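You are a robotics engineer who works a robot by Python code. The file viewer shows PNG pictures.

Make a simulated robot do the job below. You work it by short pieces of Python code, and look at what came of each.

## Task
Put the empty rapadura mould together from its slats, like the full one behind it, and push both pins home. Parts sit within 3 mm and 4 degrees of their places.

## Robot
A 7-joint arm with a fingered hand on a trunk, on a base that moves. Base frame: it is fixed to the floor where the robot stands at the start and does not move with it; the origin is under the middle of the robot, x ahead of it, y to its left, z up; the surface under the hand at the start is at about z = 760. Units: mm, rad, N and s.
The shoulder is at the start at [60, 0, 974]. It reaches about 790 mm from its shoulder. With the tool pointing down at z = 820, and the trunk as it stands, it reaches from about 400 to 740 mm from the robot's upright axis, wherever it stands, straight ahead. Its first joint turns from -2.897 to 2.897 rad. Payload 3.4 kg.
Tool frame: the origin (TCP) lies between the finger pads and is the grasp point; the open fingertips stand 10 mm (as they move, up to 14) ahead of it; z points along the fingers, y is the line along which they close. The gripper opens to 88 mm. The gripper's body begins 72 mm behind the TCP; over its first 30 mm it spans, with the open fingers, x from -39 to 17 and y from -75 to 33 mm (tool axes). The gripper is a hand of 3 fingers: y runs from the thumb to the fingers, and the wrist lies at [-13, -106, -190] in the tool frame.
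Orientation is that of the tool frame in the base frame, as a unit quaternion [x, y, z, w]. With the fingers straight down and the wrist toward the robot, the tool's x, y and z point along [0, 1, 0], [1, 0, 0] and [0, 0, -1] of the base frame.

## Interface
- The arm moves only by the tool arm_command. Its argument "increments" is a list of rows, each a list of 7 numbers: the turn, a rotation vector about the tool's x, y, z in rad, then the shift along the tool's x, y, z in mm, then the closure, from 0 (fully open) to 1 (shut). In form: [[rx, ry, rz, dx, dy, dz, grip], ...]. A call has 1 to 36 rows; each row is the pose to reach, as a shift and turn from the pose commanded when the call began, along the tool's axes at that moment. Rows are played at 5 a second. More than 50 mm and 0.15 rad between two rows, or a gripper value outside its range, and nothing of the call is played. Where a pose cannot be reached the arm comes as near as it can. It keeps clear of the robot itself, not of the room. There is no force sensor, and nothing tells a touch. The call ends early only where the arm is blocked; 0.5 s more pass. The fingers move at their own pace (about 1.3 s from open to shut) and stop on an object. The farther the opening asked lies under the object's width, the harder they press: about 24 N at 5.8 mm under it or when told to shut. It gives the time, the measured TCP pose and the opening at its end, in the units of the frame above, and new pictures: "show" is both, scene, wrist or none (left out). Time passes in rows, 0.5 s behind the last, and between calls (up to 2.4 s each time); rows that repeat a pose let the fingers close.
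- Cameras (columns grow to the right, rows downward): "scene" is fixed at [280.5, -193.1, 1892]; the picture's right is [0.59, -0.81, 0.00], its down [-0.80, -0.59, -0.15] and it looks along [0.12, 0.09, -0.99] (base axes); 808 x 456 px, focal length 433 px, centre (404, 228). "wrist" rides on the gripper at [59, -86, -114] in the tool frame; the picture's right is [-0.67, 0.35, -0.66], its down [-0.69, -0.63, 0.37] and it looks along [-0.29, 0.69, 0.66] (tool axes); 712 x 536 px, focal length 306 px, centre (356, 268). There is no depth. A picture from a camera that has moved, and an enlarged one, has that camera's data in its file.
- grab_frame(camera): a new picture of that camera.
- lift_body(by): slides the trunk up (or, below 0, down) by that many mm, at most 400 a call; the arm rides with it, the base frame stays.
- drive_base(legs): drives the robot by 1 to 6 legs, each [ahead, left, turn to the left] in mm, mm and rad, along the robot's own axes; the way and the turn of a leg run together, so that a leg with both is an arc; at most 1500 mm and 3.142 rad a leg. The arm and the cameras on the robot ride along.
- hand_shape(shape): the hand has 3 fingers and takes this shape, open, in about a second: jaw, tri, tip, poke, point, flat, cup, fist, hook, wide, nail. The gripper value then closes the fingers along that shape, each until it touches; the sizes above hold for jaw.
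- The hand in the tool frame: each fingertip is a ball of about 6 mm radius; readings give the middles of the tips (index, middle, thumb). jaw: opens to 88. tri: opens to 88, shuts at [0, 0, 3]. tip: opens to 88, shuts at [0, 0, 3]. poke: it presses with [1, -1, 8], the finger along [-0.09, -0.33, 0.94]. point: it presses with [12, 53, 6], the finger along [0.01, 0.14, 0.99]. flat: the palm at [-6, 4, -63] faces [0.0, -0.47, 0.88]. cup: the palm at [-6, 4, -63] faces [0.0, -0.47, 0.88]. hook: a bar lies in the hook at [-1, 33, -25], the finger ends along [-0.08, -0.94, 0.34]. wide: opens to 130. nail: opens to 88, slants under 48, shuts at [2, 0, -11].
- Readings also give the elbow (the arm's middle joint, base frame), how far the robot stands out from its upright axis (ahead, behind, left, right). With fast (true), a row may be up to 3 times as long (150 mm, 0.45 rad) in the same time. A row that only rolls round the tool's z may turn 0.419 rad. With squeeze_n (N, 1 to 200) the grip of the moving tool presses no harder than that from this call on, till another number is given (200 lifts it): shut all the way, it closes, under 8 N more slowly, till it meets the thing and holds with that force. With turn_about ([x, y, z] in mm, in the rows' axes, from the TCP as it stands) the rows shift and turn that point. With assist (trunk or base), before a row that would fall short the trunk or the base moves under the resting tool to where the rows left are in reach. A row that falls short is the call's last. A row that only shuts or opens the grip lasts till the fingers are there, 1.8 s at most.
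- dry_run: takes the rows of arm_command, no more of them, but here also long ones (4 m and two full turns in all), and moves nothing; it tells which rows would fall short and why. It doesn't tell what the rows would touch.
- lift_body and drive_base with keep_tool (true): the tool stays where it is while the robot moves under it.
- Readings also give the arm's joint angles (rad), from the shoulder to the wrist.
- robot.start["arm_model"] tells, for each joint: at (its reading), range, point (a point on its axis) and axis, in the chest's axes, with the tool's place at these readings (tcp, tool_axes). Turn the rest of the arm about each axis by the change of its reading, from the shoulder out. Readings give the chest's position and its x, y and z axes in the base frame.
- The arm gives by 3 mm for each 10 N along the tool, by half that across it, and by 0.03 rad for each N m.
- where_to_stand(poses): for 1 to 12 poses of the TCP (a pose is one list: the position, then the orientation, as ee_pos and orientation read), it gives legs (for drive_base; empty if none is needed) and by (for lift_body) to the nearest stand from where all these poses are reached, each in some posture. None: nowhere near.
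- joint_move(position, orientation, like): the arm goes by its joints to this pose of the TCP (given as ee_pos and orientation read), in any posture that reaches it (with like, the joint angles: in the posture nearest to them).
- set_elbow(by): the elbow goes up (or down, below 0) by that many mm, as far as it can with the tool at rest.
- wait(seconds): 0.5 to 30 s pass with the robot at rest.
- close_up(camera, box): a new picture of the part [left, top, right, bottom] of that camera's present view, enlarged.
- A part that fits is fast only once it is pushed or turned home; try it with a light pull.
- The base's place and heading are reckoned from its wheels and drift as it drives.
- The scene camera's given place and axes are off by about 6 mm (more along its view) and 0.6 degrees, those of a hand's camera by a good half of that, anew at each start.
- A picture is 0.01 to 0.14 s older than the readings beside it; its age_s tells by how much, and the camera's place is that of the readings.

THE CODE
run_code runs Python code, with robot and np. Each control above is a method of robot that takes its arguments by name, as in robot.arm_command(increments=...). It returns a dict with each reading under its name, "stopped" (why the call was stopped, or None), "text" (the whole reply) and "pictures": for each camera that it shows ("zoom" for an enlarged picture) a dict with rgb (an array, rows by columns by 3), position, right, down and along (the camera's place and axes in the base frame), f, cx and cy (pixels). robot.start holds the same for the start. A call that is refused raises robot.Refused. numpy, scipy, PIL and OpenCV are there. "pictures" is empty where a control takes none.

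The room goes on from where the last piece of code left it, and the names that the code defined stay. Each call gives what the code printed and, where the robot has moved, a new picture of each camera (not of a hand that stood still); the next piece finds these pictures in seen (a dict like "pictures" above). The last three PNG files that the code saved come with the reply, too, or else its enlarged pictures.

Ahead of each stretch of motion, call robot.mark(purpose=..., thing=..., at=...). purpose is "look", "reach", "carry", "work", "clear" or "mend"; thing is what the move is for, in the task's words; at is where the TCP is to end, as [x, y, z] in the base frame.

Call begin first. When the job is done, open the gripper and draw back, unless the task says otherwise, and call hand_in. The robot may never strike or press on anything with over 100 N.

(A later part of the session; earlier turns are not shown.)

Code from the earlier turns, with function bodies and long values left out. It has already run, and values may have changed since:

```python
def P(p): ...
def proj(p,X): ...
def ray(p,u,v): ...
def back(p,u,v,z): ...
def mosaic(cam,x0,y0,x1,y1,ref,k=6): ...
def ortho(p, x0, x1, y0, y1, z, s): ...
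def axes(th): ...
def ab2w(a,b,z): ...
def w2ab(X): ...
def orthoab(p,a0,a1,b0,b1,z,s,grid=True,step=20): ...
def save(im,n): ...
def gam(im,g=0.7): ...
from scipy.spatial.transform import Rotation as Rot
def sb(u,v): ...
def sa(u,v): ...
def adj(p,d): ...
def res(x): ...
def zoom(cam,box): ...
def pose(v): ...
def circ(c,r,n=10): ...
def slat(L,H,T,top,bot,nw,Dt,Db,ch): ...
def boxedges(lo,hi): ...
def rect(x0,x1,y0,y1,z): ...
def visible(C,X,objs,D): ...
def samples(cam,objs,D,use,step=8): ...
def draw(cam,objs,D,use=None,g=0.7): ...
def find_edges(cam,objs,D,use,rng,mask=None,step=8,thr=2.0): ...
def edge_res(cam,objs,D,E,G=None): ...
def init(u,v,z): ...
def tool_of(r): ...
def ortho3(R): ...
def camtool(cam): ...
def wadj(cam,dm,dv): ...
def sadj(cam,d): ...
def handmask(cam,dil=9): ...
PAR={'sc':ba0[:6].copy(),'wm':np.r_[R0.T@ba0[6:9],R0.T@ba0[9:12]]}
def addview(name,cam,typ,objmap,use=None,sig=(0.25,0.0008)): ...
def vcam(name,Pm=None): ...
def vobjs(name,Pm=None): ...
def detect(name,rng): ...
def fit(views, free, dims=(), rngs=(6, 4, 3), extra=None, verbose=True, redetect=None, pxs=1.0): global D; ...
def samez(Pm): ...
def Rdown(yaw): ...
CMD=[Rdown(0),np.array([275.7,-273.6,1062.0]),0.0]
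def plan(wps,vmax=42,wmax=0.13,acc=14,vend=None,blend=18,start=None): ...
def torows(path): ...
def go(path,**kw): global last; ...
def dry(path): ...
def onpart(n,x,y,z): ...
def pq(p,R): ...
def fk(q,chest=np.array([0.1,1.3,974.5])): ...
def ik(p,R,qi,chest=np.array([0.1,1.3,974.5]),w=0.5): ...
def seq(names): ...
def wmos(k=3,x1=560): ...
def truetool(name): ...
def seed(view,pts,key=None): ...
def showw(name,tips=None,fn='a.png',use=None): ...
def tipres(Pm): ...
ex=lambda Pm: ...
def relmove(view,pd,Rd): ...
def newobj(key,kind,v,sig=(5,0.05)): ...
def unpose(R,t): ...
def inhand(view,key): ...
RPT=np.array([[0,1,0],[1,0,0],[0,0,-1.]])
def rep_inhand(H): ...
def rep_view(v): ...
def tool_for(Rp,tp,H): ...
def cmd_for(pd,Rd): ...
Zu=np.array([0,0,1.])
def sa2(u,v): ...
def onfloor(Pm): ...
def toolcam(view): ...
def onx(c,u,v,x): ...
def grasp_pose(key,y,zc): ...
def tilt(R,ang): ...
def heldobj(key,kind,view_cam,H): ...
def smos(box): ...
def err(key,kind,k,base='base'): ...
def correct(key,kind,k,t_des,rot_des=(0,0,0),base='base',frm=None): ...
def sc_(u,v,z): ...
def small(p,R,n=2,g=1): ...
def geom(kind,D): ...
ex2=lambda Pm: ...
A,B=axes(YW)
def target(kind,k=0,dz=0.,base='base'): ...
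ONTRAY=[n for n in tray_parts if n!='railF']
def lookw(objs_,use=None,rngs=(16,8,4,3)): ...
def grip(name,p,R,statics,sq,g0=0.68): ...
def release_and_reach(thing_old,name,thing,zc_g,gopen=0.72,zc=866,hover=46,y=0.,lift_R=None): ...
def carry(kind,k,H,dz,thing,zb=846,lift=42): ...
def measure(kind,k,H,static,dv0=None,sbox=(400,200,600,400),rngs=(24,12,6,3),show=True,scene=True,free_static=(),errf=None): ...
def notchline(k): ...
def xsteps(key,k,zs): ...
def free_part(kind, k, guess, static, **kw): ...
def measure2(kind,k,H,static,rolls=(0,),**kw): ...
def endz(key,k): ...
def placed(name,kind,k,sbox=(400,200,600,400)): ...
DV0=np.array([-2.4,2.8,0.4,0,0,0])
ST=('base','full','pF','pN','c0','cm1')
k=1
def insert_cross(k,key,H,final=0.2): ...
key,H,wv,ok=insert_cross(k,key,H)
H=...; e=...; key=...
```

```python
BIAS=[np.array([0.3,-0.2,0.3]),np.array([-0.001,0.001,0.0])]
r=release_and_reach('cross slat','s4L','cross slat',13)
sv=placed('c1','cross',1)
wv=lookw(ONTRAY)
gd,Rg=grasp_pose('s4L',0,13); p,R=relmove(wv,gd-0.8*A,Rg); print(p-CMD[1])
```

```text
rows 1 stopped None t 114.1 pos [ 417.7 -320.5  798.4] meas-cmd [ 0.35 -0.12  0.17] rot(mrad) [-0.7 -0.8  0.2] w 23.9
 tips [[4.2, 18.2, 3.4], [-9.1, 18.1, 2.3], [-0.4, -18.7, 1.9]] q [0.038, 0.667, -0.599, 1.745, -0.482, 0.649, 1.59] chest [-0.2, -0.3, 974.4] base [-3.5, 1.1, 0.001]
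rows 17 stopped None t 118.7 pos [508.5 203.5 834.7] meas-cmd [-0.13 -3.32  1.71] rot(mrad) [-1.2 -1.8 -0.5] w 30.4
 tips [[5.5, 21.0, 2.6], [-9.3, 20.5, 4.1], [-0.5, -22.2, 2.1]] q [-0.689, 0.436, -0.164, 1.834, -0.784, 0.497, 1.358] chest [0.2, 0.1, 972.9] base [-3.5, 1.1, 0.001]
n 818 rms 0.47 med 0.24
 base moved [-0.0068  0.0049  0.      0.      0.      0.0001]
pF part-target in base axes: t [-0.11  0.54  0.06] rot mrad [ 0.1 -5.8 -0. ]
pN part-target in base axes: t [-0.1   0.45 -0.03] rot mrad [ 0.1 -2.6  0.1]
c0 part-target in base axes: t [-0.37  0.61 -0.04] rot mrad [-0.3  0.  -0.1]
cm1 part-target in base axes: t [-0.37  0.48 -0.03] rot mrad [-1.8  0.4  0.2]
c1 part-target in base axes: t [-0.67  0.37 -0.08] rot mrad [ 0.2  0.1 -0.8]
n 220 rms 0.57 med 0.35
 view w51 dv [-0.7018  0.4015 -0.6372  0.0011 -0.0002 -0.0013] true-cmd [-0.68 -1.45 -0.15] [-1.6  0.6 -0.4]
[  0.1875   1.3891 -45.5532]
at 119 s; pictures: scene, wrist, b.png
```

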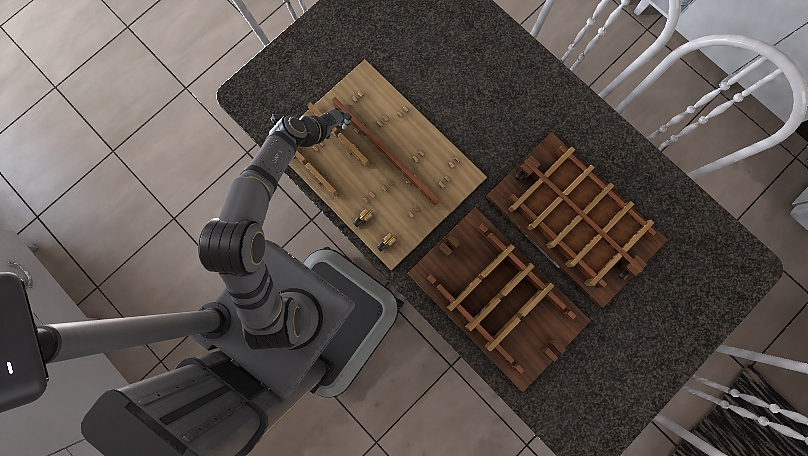

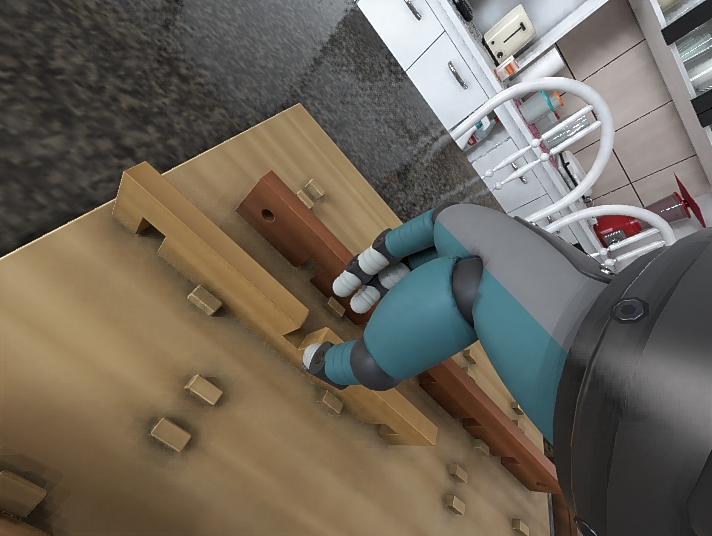

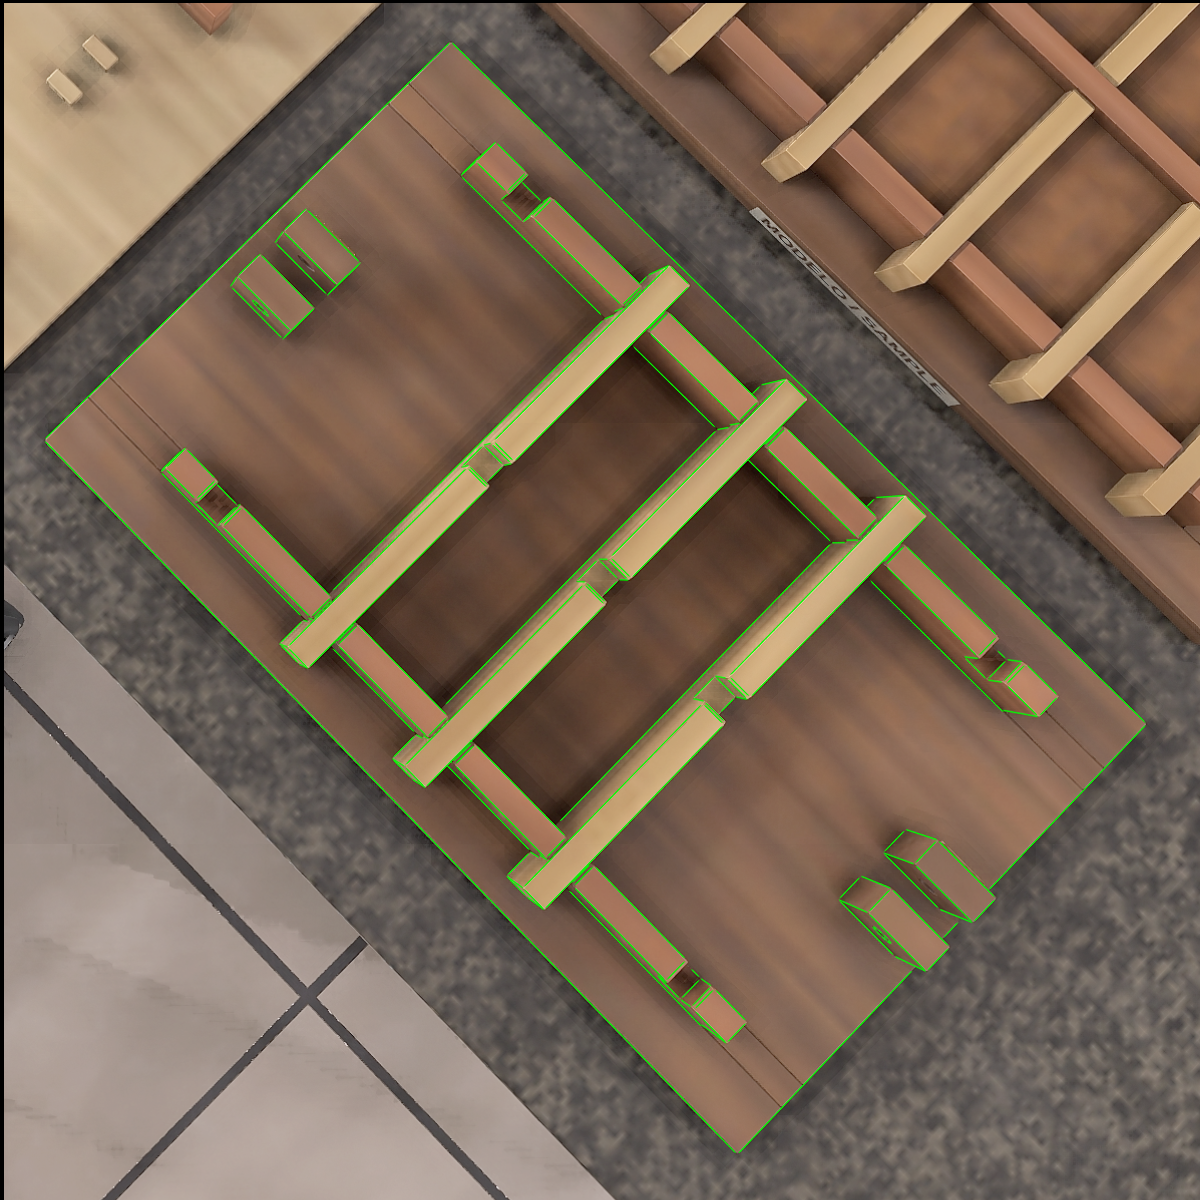

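```python
ONTRAY.remove('s4L')
H=grip('s4L',p,R,ONTRAY,14)
ST=('base','full','pF','pN','c0','cm1','c1'); k=-2
ok=abs(H[1][0])<3 and abs(H[1][2]-15)<2.2
BIAS=[np.array([-0.9,-0.7,0.5]),np.array([0.004,0.0,-0.002])]
def settle(H): return (Rot.from_rotvec([0.028,0.012,0.008]).as_matrix()@H[0],H[1]+np.array([0,-0.6,0.3]))
if ok:
    H=settle(H); r=carry('cross',k,H,46,'cross slat')
    if r: key,H,wv=measure('cross',k,H,ST,dv0=DV0,rngs=(30,16,8,3)); e=endz(key,k)
```

```text
rows 5 stopped None t 121.6 pos [510.2 206.6 787.8] meas-cmd [ 1.38 -1.61  0.37] rot(mrad) [-2.  -5.  -2.5] w 6.0
 tips [[6.2, 8.9, 4.2], [-8.7, 9.3, 3.1], [0.3, -11.6, 1.6]] q [-0.754, 0.552, -0.237, 1.843, -0.874, 0.398, 1.51] chest [0.5, 0.1, 972.9] base [-3.5, 1.1, 0.001]
n 147 rms 0.62 med 0.44
 moved by [-1.0951  0.4093 -0.0151  0.0019  0.0131  0.0005]
 view w52 dv [-0.8711 -0.0971 -0.7472 -0.0011 -0.0005 -0.0026] true-cmd [ 0.51 -1.78 -0.11] [-2.8  1.2 -2.1]
 in hand: t [ 0.36 -1.57 15.55] rot(mrad, tool axes) [12.7  3.2 -2.2]
rows 25 stopped None t 127.7 pos [ 385.3 -518.7  846. ] meas-cmd [ 0.46 -1.22  0.32] rot(mrad) [ 3.4  1.5 -1. ] w 4.9
 tips [[6.8, 7.0, 4.4], [-8.7, 9.3, 3.1], [1.2, -11.7, 1.8]] q [0.613, 0.935, -0.499, 1.063, -0.195, 0.768, 1.005] chest [0.5, -0.4, 975.0] base [-3.5, 1.1, 0.001]
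n 221 rms 0.54 med 0.28
 part-target in base axes: t [ 1.78  1.23 45.  ] rot mrad [ 25.2 -32.1  49.3]
n 317 rms 0.54 med 0.32
 part-target in base axes: t [ 1.74  1.22 45.01] rot mrad [ 24.6 -32.1  49.2]
 view w53 dv [-1.9207  1.7833  0.2885 -0.0011  0.0014 -0.0004] true-cmd [-0.65 -0.69 -0.21] [ 3.8  2.8 -1.7]
 in hand: t [ 1.91 -3.36 16.06] rot(mrad, tool axes) [ 65.4  51.2 -42.6]
 far (da,db,z) [ 1.85  4.67 48.01]  near [ 2.06 -4.22 42.  ]
at 128 s; pictures: scene, wrist, a.png
```

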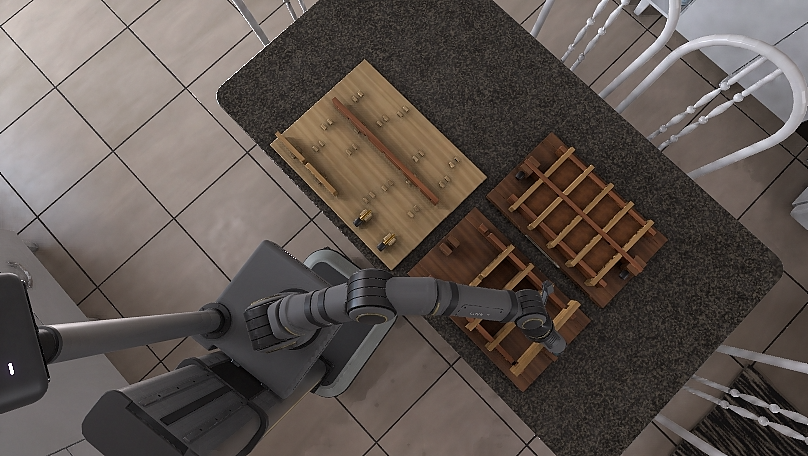

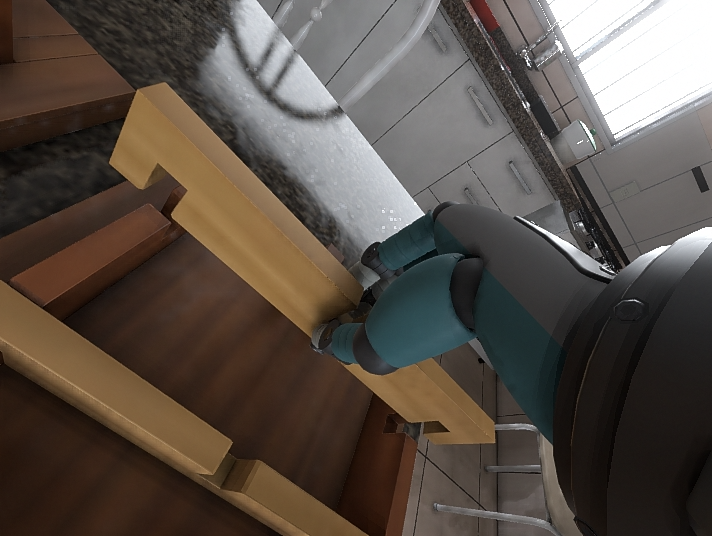

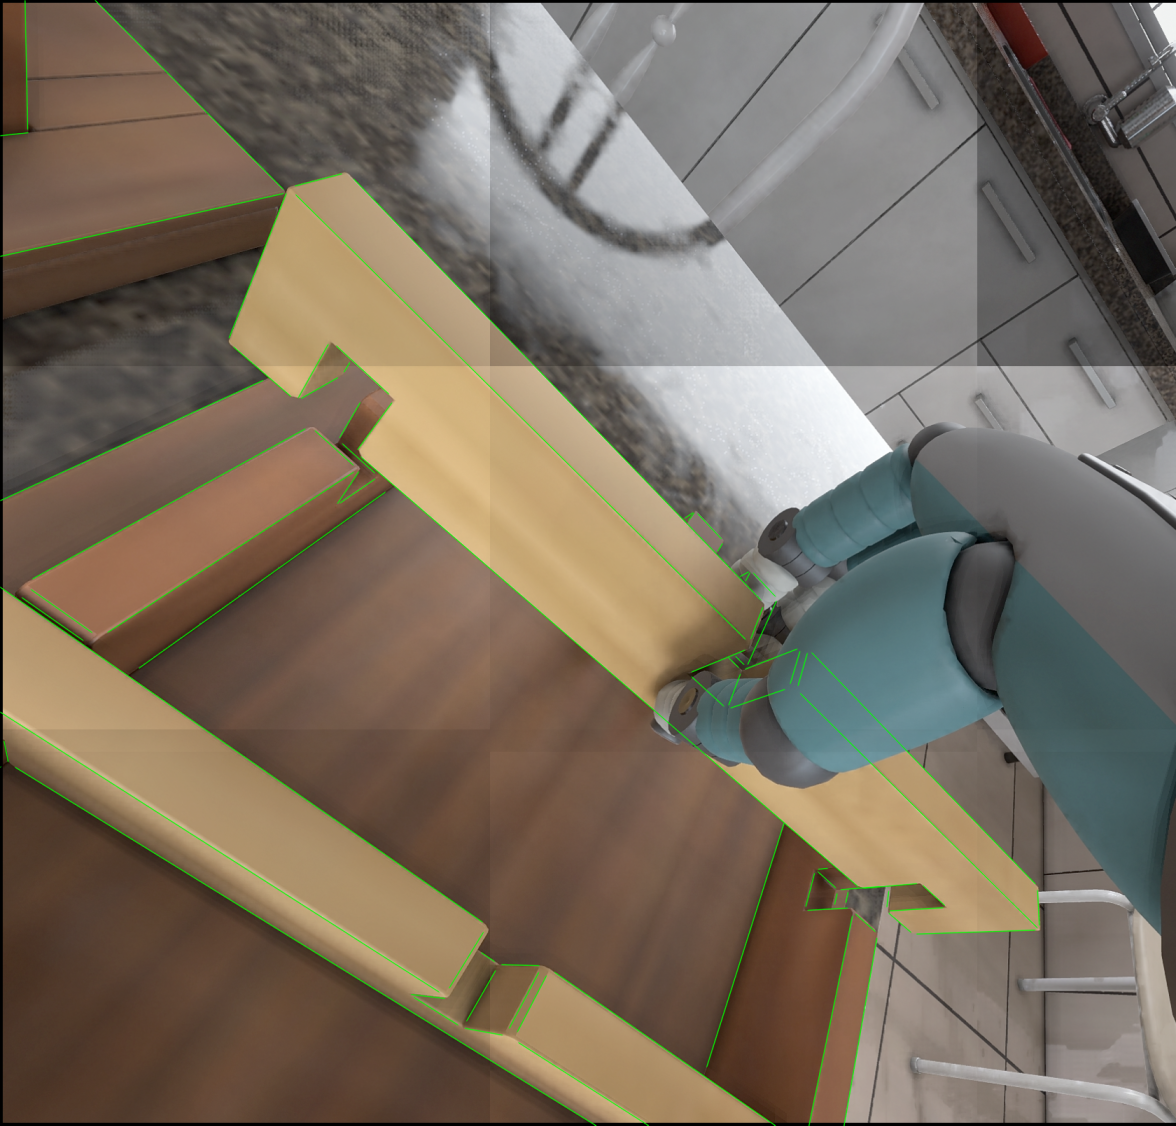

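```python
def xsteps(key,k,zs,da=-0.1):
    a_,b_,y_=notchline(k); return [correct(key,'cross',k,(a_+da,b_,z),(0,0,y_))+(1,) for z in zs]
st=xsteps(key,k,[43,37,30,25,23])
go(small(st[0][0],st[0][1],2)+st[1:])
key,H,wv=measure('cross',k,H,ST,dv0=DV0); e=endz(key,k)
if np.abs(e[:,:2]).max()<2.2 and e[:,2].max()<26:
    go(xsteps(key,k,[22,20.5,18,15]))
    key,H,wv=measure('cross',k,H,ST,dv0=DV0); e=endz(key,k)
```

```text
rows 6 stopped None t 129.2 pos [ 383.2 -518.1  825. ] meas-cmd [ 0.02 -0.61  1.26] rot(mrad) [-3.5  0.9 -0.9] w 6.0
 tips [[8.9, 4.5, 3.4], [-8.7, 9.3, 3.1], [-0.5, -11.5, 1.8]] q [0.574, 1.004, -0.546, 1.049, -0.22, 0.773, 1.098] chest [0.5, -0.5, 975.0] base [-3.5, 1.1, 0.001]
n 185 rms 0.56 med 0.23
 part-target in base axes: t [-0.83  1.58 23.81] rot mrad [  3.3 -18.9  89.6]
n 283 rms 0.61 med 0.32
 part-target in base axes: t [-0.67  1.59 23.88] rot mrad [  1.6 -18.2  89.3]
 view w54 dv [-1.6863  1.5906  0.2185 -0.0026  0.0026 -0.0009] true-cmd [-1.16 -0.16  0.4 ] [-2.6  2.5 -1.1]
 in hand: t [ 2.06 -4.12 15.68] rot(mrad, tool axes) [  71.5   71.1 -130.2]
 far (da,db,z) [-0.78  9.21 25.56]  near [-0.13 -7.11 22.21]
at 129 s; pictures: scene, wrist, a.png
```

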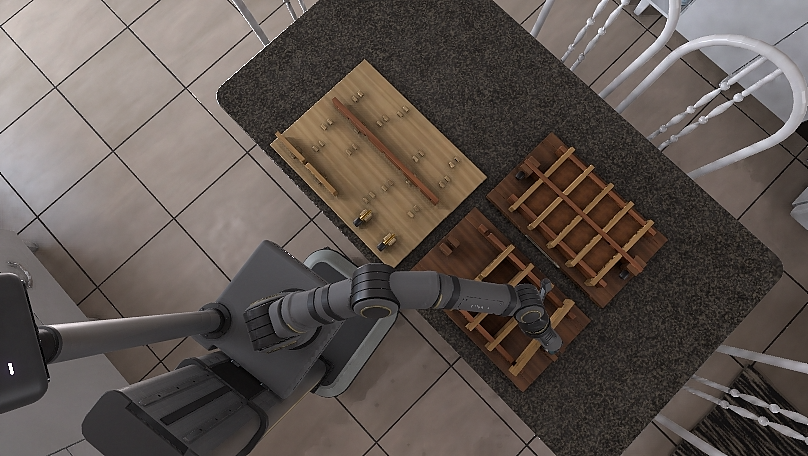

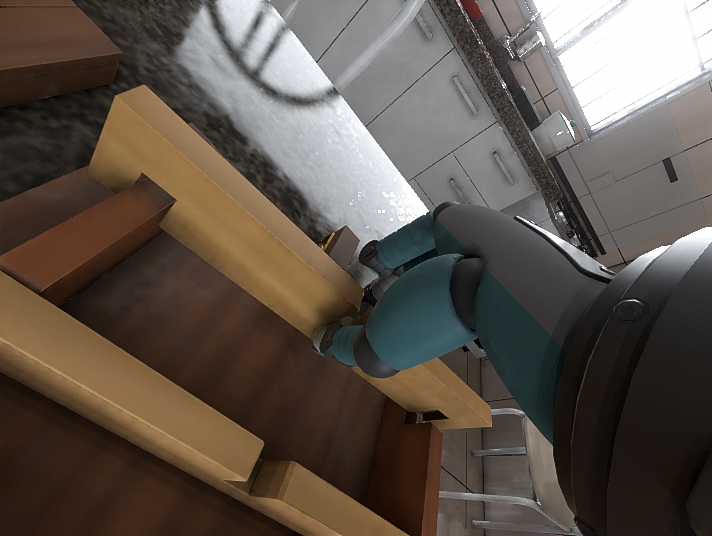

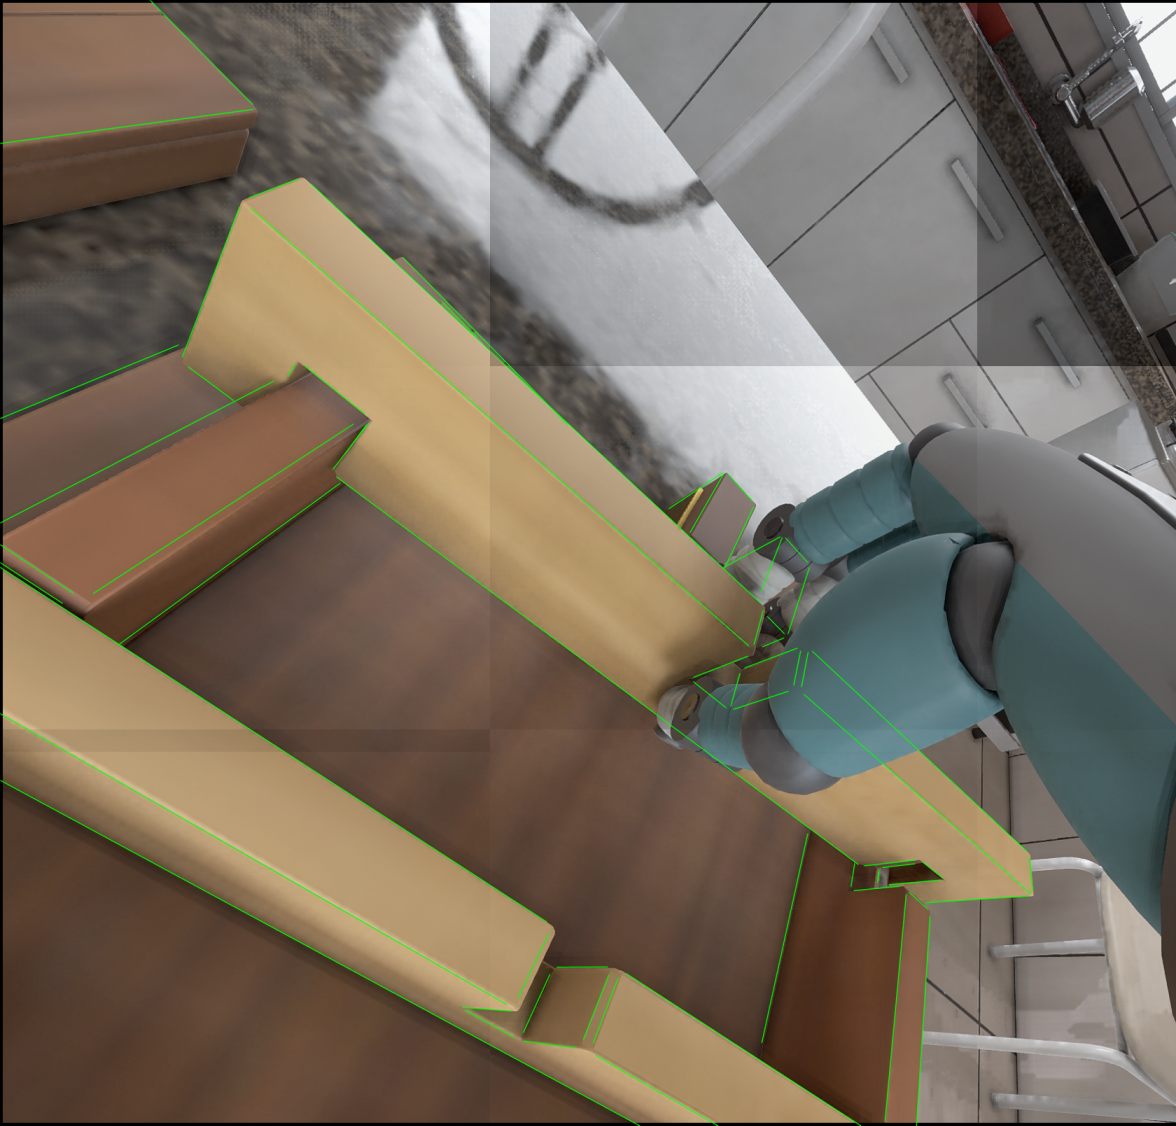

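```python
robot.mark(purpose='mend',thing='cross slat',at=[float(x) for x in CMD[1]-3*Zu])
p,R=correct(key,'cross',k,(-0.3,1.2,20.6),(2,0,80))
GH=0.91
r=go([(p,R,1),(p,R,GH)])
save(gam(robot.grab_frame(camera='wrist')['pictures']['wrist']['rgb']),'c.png')
Hg=(Rot.from_rotvec([0.05,0.05,-0.05]).as_matrix()@RPT,np.array([1.5,-2,15.5]))
key,H,wv=measure('cross',k,Hg,ST,dv0=DV0,rngs=(50,30,16,8,3),free_static=('pF','pN')); e=endz(key,k)
```

```text
rows 2 stopped None t 130.0 pos [ 384.2 -519.4  821.3] meas-cmd [ 0.47 -1.43  0.84] rot(mrad) [ 3.4 -0.3 -0.5] w 8.6
 tips [[9.3, 6.6, 3.9], [-8.9, 9.5, 2.8], [0.2, -14.5, 2.0]] q [0.585, 1.031, -0.543, 1.005, -0.216, 0.81, 1.093] chest [0.6, -0.5, 975.0] base [-3.5, 1.1, 0.001]
n 130 rms 0.74 med 0.51
 part-target in base axes: t [-0.03  4.32 22.41] rot mrad [176.4 -37.8  90.2]
n 298 rms 0.62 med 0.27
 part-target in base axes: t [ 0.08  3.61 22.14] rot mrad [144.6 -40.5  87.5]
pF part-target in base axes: t [-0.08  0.55 -0.03] rot mrad [  0.1 -10.1  -0.4]
pN part-target in base axes: t [ 0.11  0.38 -0.16] rot mrad [0.  2.3 2.5]
 view w55 dv [-2.3697  1.7583  0.1359 -0.002   0.0017  0.0009] true-cmd [-0.62 -0.56 -0.03] [ 4.1  0.2 -0.2]
 in hand: t [ 1.57 -6.58 13.56] rot(mrad, tool axes) [ 208.   107.  -140.2]
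 far (da,db,z) [ 0.05  7.9  26.43]  near [-0.   -7.42 17.85]
at 130 s; pictures: scene, wrist, c.png, a.png
```

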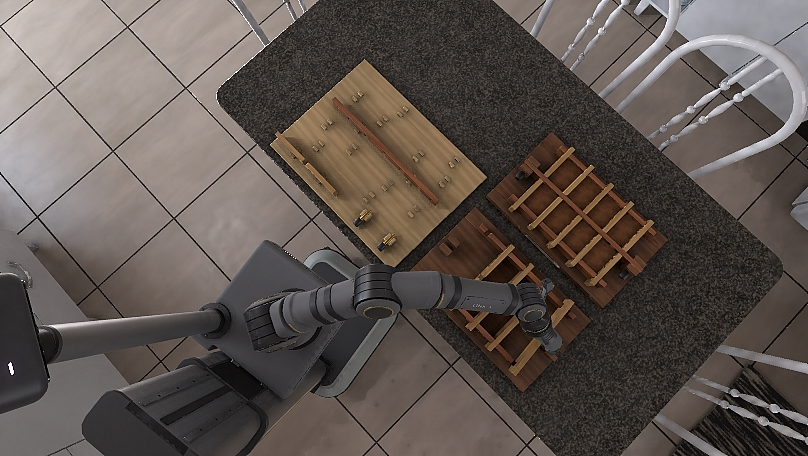

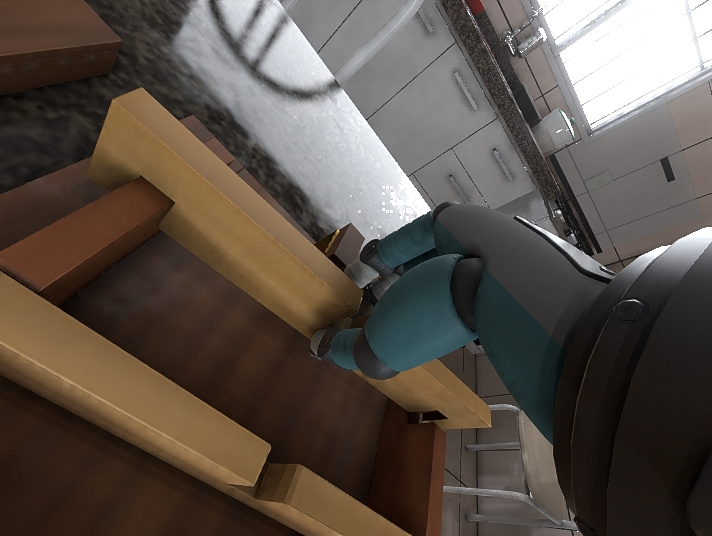

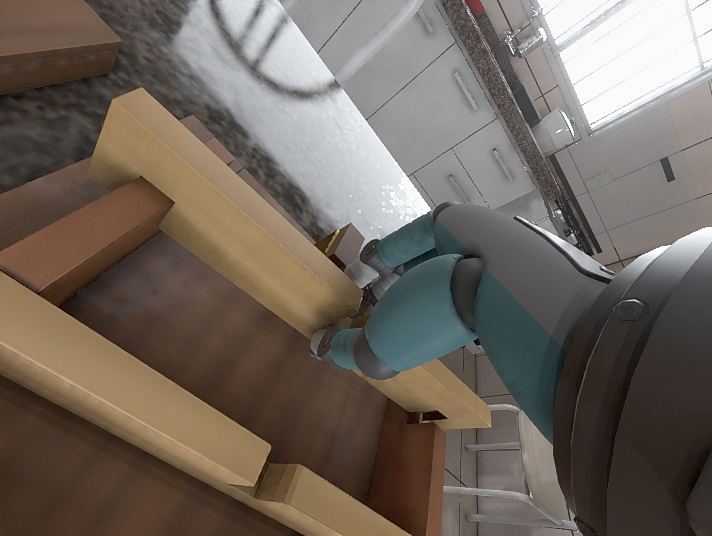

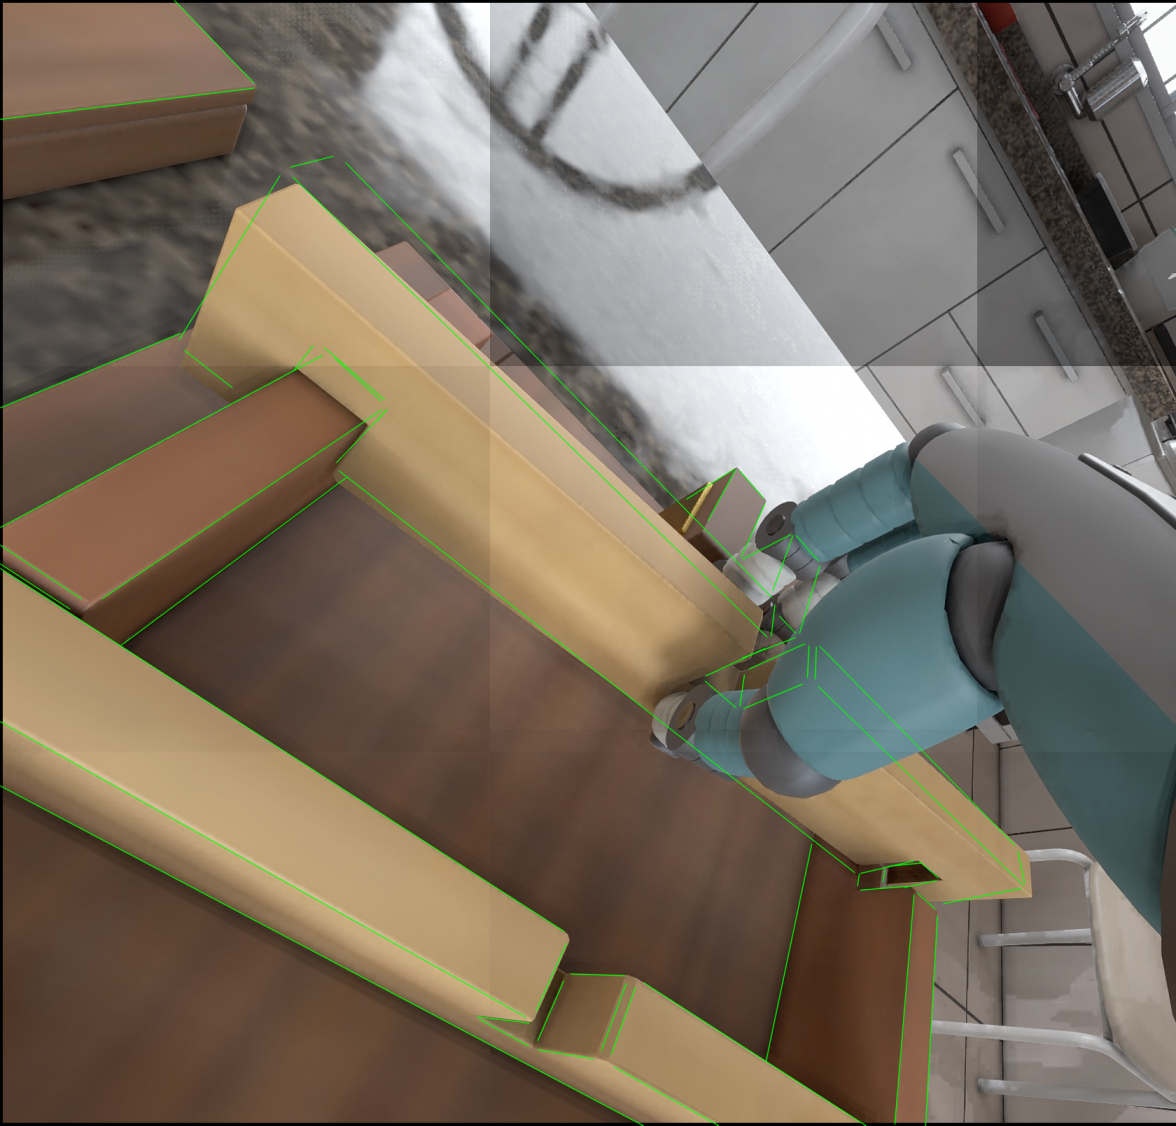

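```python
g_=robot.grab_frame(camera='wrist'); print(g_['text'])
Hg=(Rot.from_rotvec([0.06,0.05,-0.135]).as_matrix()@RPT,np.array([2.0,-4.2,16.0]))
key,H,wv=measure('cross',k,Hg,ST,dv0=DV0,rngs=(16,8,3),free_static=('pF','pN')); e=endz(key,k)
showw(wv,last['fingertips']);
```

```text
taken
n 192 rms 0.53 med 0.33
 part-target in base axes: t [ 0.03  1.06 19.54] rot mrad [-4.3 -1.3 84.8]
n 425 rms 0.51 med 0.29
 part-target in base axes: t [-0.03  1.05 19.53] rot mrad [-5.5 -1.7 84.7]
pF part-target in base axes: t [-0.06  0.5   0.13] rot mrad [ -0.1 -12.2  -0.8]
pN part-target in base axes: t [ 0.14  0.37 -0.2 ] rot mrad [0.1 1.7 2.6]
 view w56 dv [-2.4407  1.7593  0.0655 -0.0014  0.001   0.0012] true-cmd [-0.69 -0.56 -0.11] [ 4.7 -0.6  0.1]
 in hand: t [ 1.82 -4.19 16.26] rot(mrad, tool axes) [  56.2   71.2 -133.3]
 far (da,db,z) [ 0.13  8.43 19.67]  near [-0.22 -6.99 19.39]
at 130 s; pictures: a.png
```

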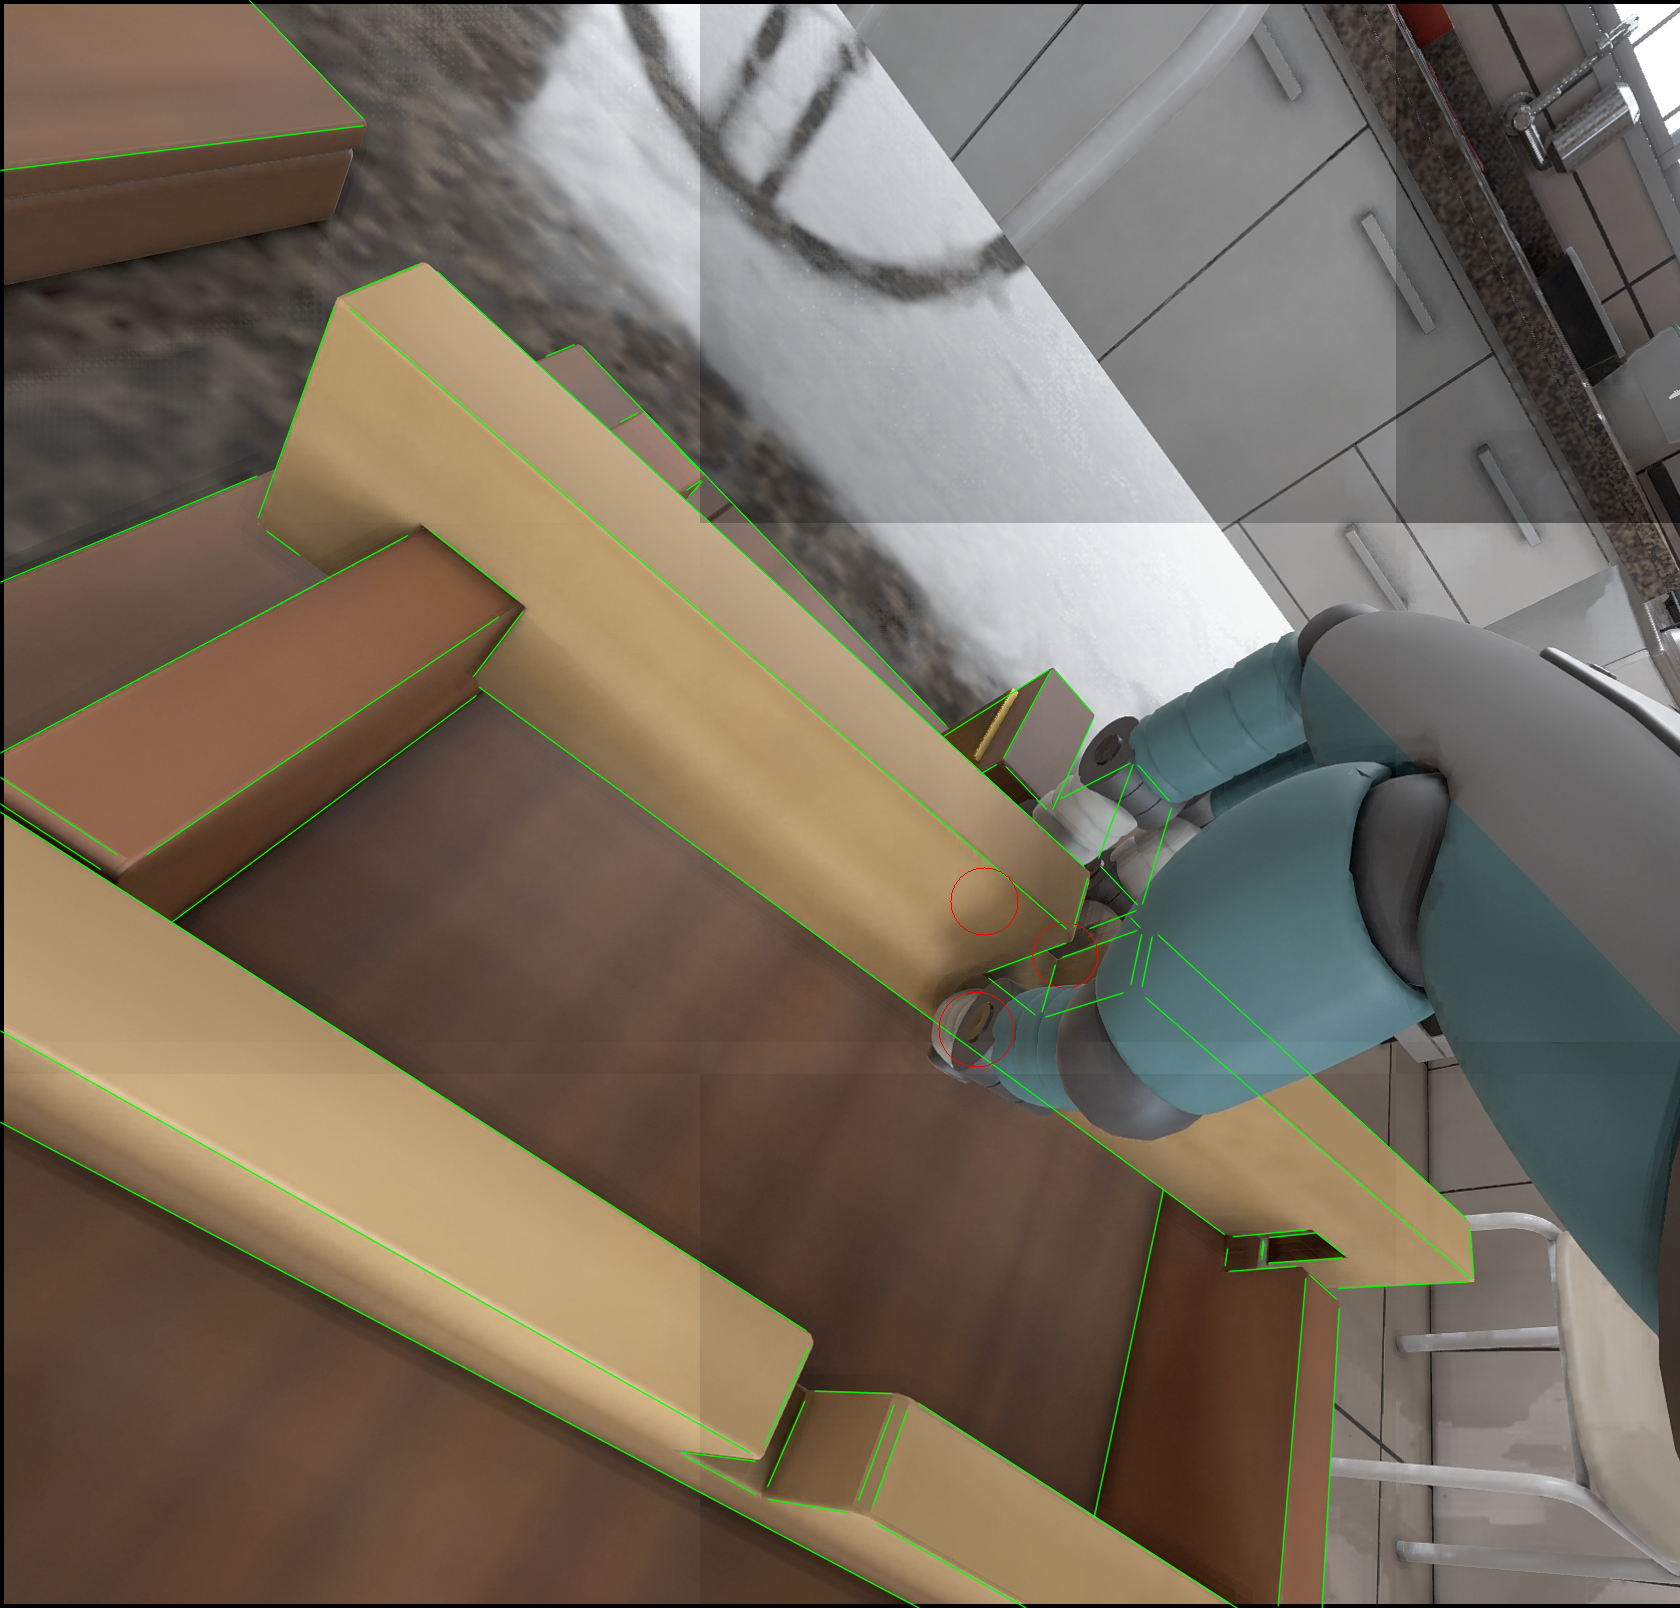

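```python
def xsteps(key,k,zs,da=-0.1,g=None):
    a_,b_,y_=notchline(k); return [correct(key,'cross',k,(a_+da,b_,z),(0,0,y_))+(CMD[2] if g is None else g,) for z in zs]
a_,b_,y_=notchline(k); print(a_,b_,y_)
p1,R1=correct(key,'cross',k,(-0.1,0.9,22.3),(-3,0,70)); p2,R2=correct(key,'cross',k,(a_,b_,23),(0,0,25)); p3,R3=correct(key,'cross',k,(a_,b_,22.3),(0,0,y_))
r=go([(p1,R1,GH),(p2,R2,GH),(p3,R3,GH)])
key,H,wv=measure('cross',k,H,ST,dv0=DV0,free_static=('pF','pN')); e=endz(key,k)
```

```text
-0.009047754445589362 0.43992985933428486 0.7453624061160785
rows 3 stopped None t 131.1 pos [ 383.7 -519.7  823.4] meas-cmd [ 0.23 -1.1   0.18] rot(mrad) [-1.4 -1.6  2.7] w 9.7
 tips [[8.9, 6.1, 3.3], [-9.0, 9.4, 4.0], [0.2, -14.5, 2.0]] q [0.588, 1.072, -0.559, 0.923, -0.202, 0.902, 1.152] chest [0.6, -0.4, 975.0] base [-3.5, 1.1, 0.001]
n 152 rms 0.64 med 0.33
 part-target in base axes: t [-1.67  0.04 23.51] rot mrad [-24.3  22.5  10.2]
n 337 rms 0.61 med 0.32
 part-target in base axes: t [-1.38  0.05 23.72] rot mrad [-23.7  22.4  11.1]
pF part-target in base axes: t [-0.08  0.56  0.08] rot mrad [-0.  -4.  -0.7]
pN part-target in base axes: t [ 0.25  0.38 -0.22] rot mrad [ 0.1 -1.   2.7]
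 view w57 dv [-1.1656  3.2148  0.4945 -0.0029  0.0007 -0.0015] true-cmd [-0.53 -0.02 -0.3 ] [-1.  -2.4  2.6]
 in hand: t [ 0.32 -3.09 14.8 ] rot(mrad, tool axes) [  36.    48.  -141.1]
 far (da,db,z) [-1.12  0.95 21.65]  near [-1.94 -0.84 25.79]
at 131 s; pictures: scene, wrist, a.png
```

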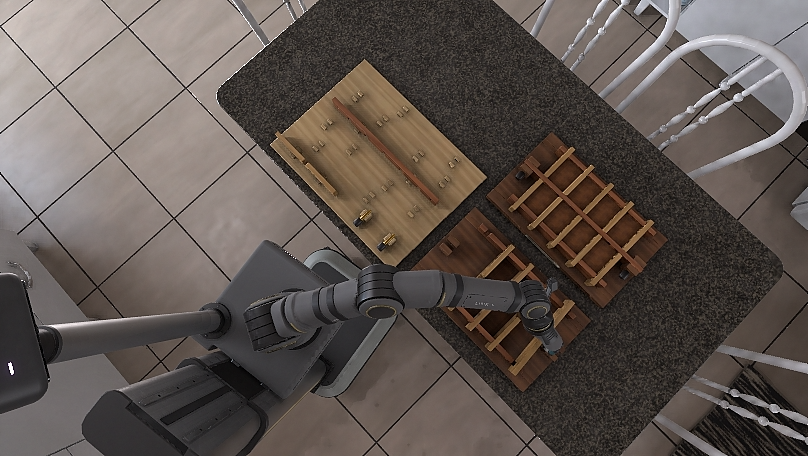

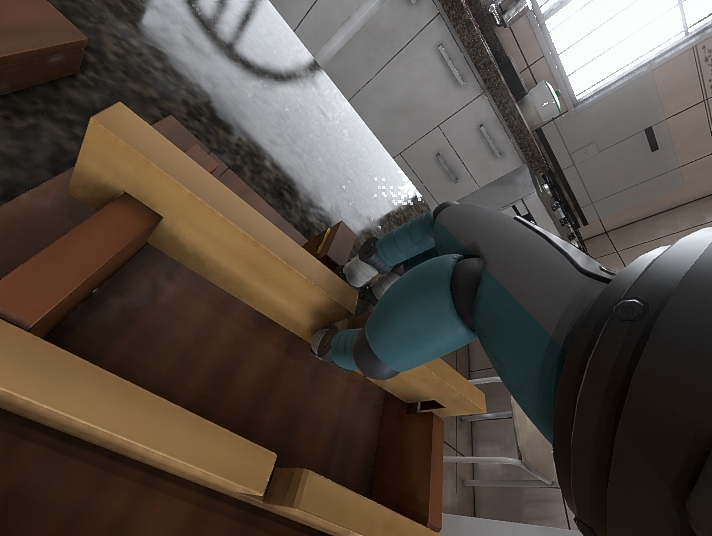

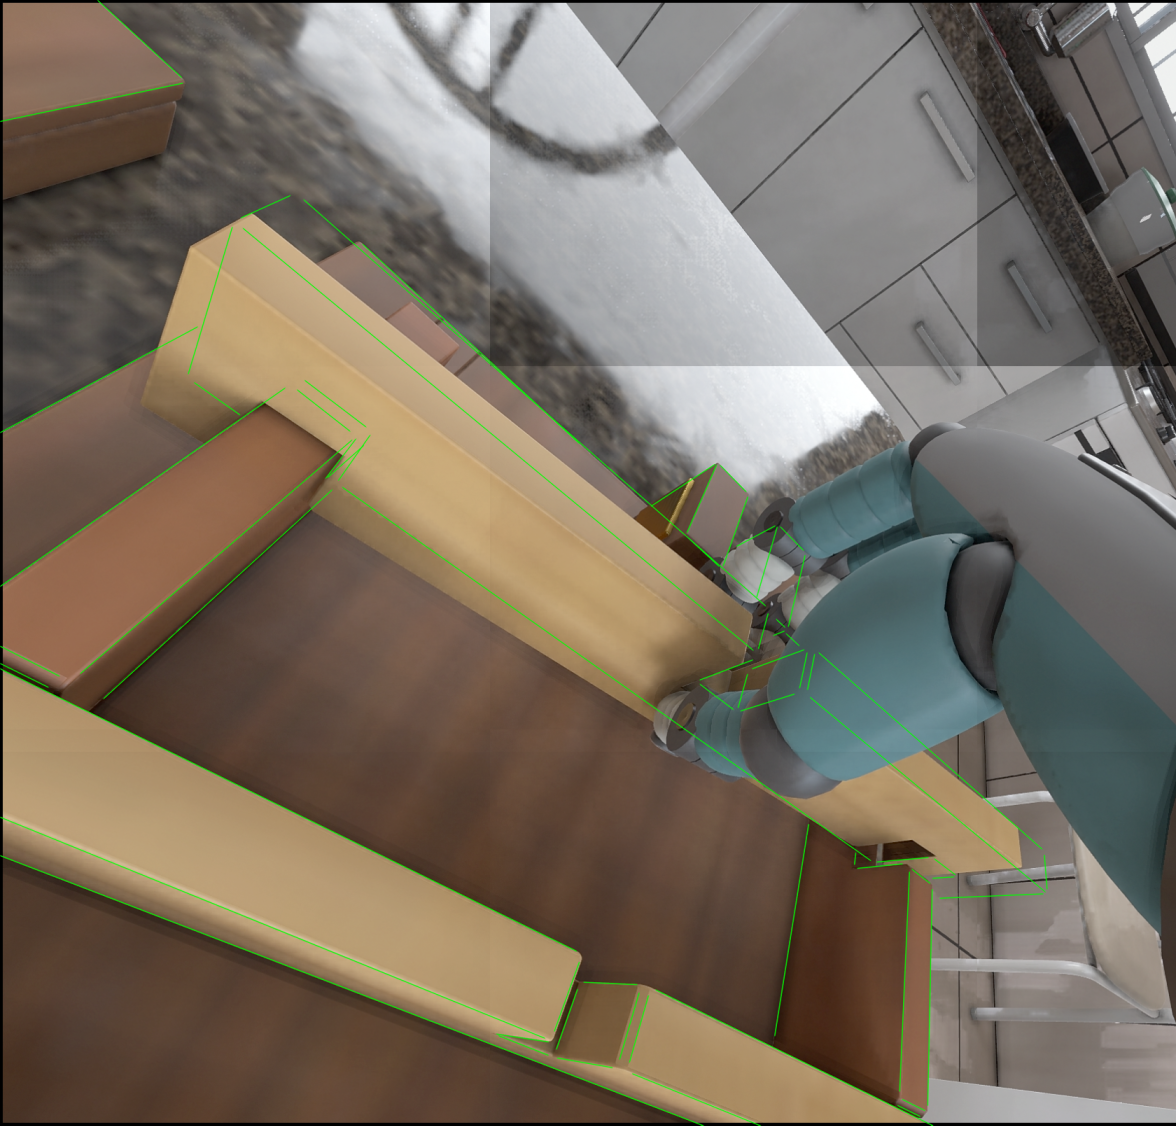

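```python
key,H,wv=free_part('cross',k,pose(PAR['h56']),ST,dv0=DV0,rngs=(16,8,3),show=False); e=endz(key,k)
Rp,tp=pose(PAR[key]); Hd=(Rot.from_rotvec([0.02,0,0]).as_matrix()@RPT,np.array([0.3,-1.2,14.8]))
p,R=relmove(wv,*tool_for(Rp,tp,Hd)); print(p-CMD[1],Rot.from_matrix(R@CMD[0].T).as_rotvec())
st=small(p,R,3,g=0.81)
r=go(st+[(p,R,1.0)],squeeze_n=9)
key,H,wv=measure('cross',k,Hd,ST,dv0=DV0,free_static=('pF','pN')); e=endz(key,k)
```

```text
n 191 rms 0.51 med 0.24
 part-target in base axes: t [-0.37  0.98 19.11] rot mrad [11.6  1.4 74.4]
n 283 rms 0.54 med 0.32
 part-target in base axes: t [-0.04  1.   19.25] rot mrad [10.6  2.3 74.4]
 view w58 dv [-1.2581  3.2212  0.3624 -0.0033  0.0019 -0.0021] true-cmd [-0.62 -0.02 -0.43] [-1.4 -1.1  2.1]
 in hand: t [ 1.9  -4.52 18.95] rot(mrad, tool axes) [  70.1   69.  -205.6]
 far (da,db,z) [-0.01  7.06 19.08]  near [-0.37 -6.43 19.43]
[ 1.2096  1.8764 -4.4807] [ 0.0438 -0.0736  0.2054]
rows 4 stopped None t 133.2 pos [ 384.8 -518.8  818.5] meas-cmd [ 0.12 -2.08 -0.24] rot(mrad) [-2.1 -1.7  0.5] w 10.4
 tips [[5.7, 8.9, 3.7], [-9.5, 9.4, 3.0], [0.3, -11.2, 2.2]] q [0.653, 0.944, -0.449, 1.11, -0.171, 0.675, 0.934] chest [0.6, -0.5, 975.0] base [-3.5, 1.1, 0.001]
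n 210 rms 0.53 med 0.28
 part-target in base axes: t [-0.2   1.54 19.54] rot mrad [34.1  2.7 48. ]
n 443 rms 0.51 med 0.28
 part-target in base axes: t [-0.21  1.54 19.56] rot mrad [34.1  2.9 47.8]
pF part-target in base axes: t [-0.46  0.53 -0.11] rot mrad [ 0.   5.2 -0.4]
pN part-target in base axes: t [ 0.31  0.38 -0.18] rot mrad [ 0.1 -3.6  3.1]
 view w59 dv [-2.4434  1.5874 -0.2898 -0.0012  0.0008 -0.0014] true-cmd [-0.31 -0.25  0.24] [ 0.8 -1.   1.2]
 in hand: t [-0.15 -1.94 15.16] rot(mrad, tool axes) [41.5  0.8 25.8]
 far (da,db,z) [ 0.07  4.74 19.37]  near [-0.73 -3.92 19.75]
at 133 s; pictures: scene, wrist, a.png
```

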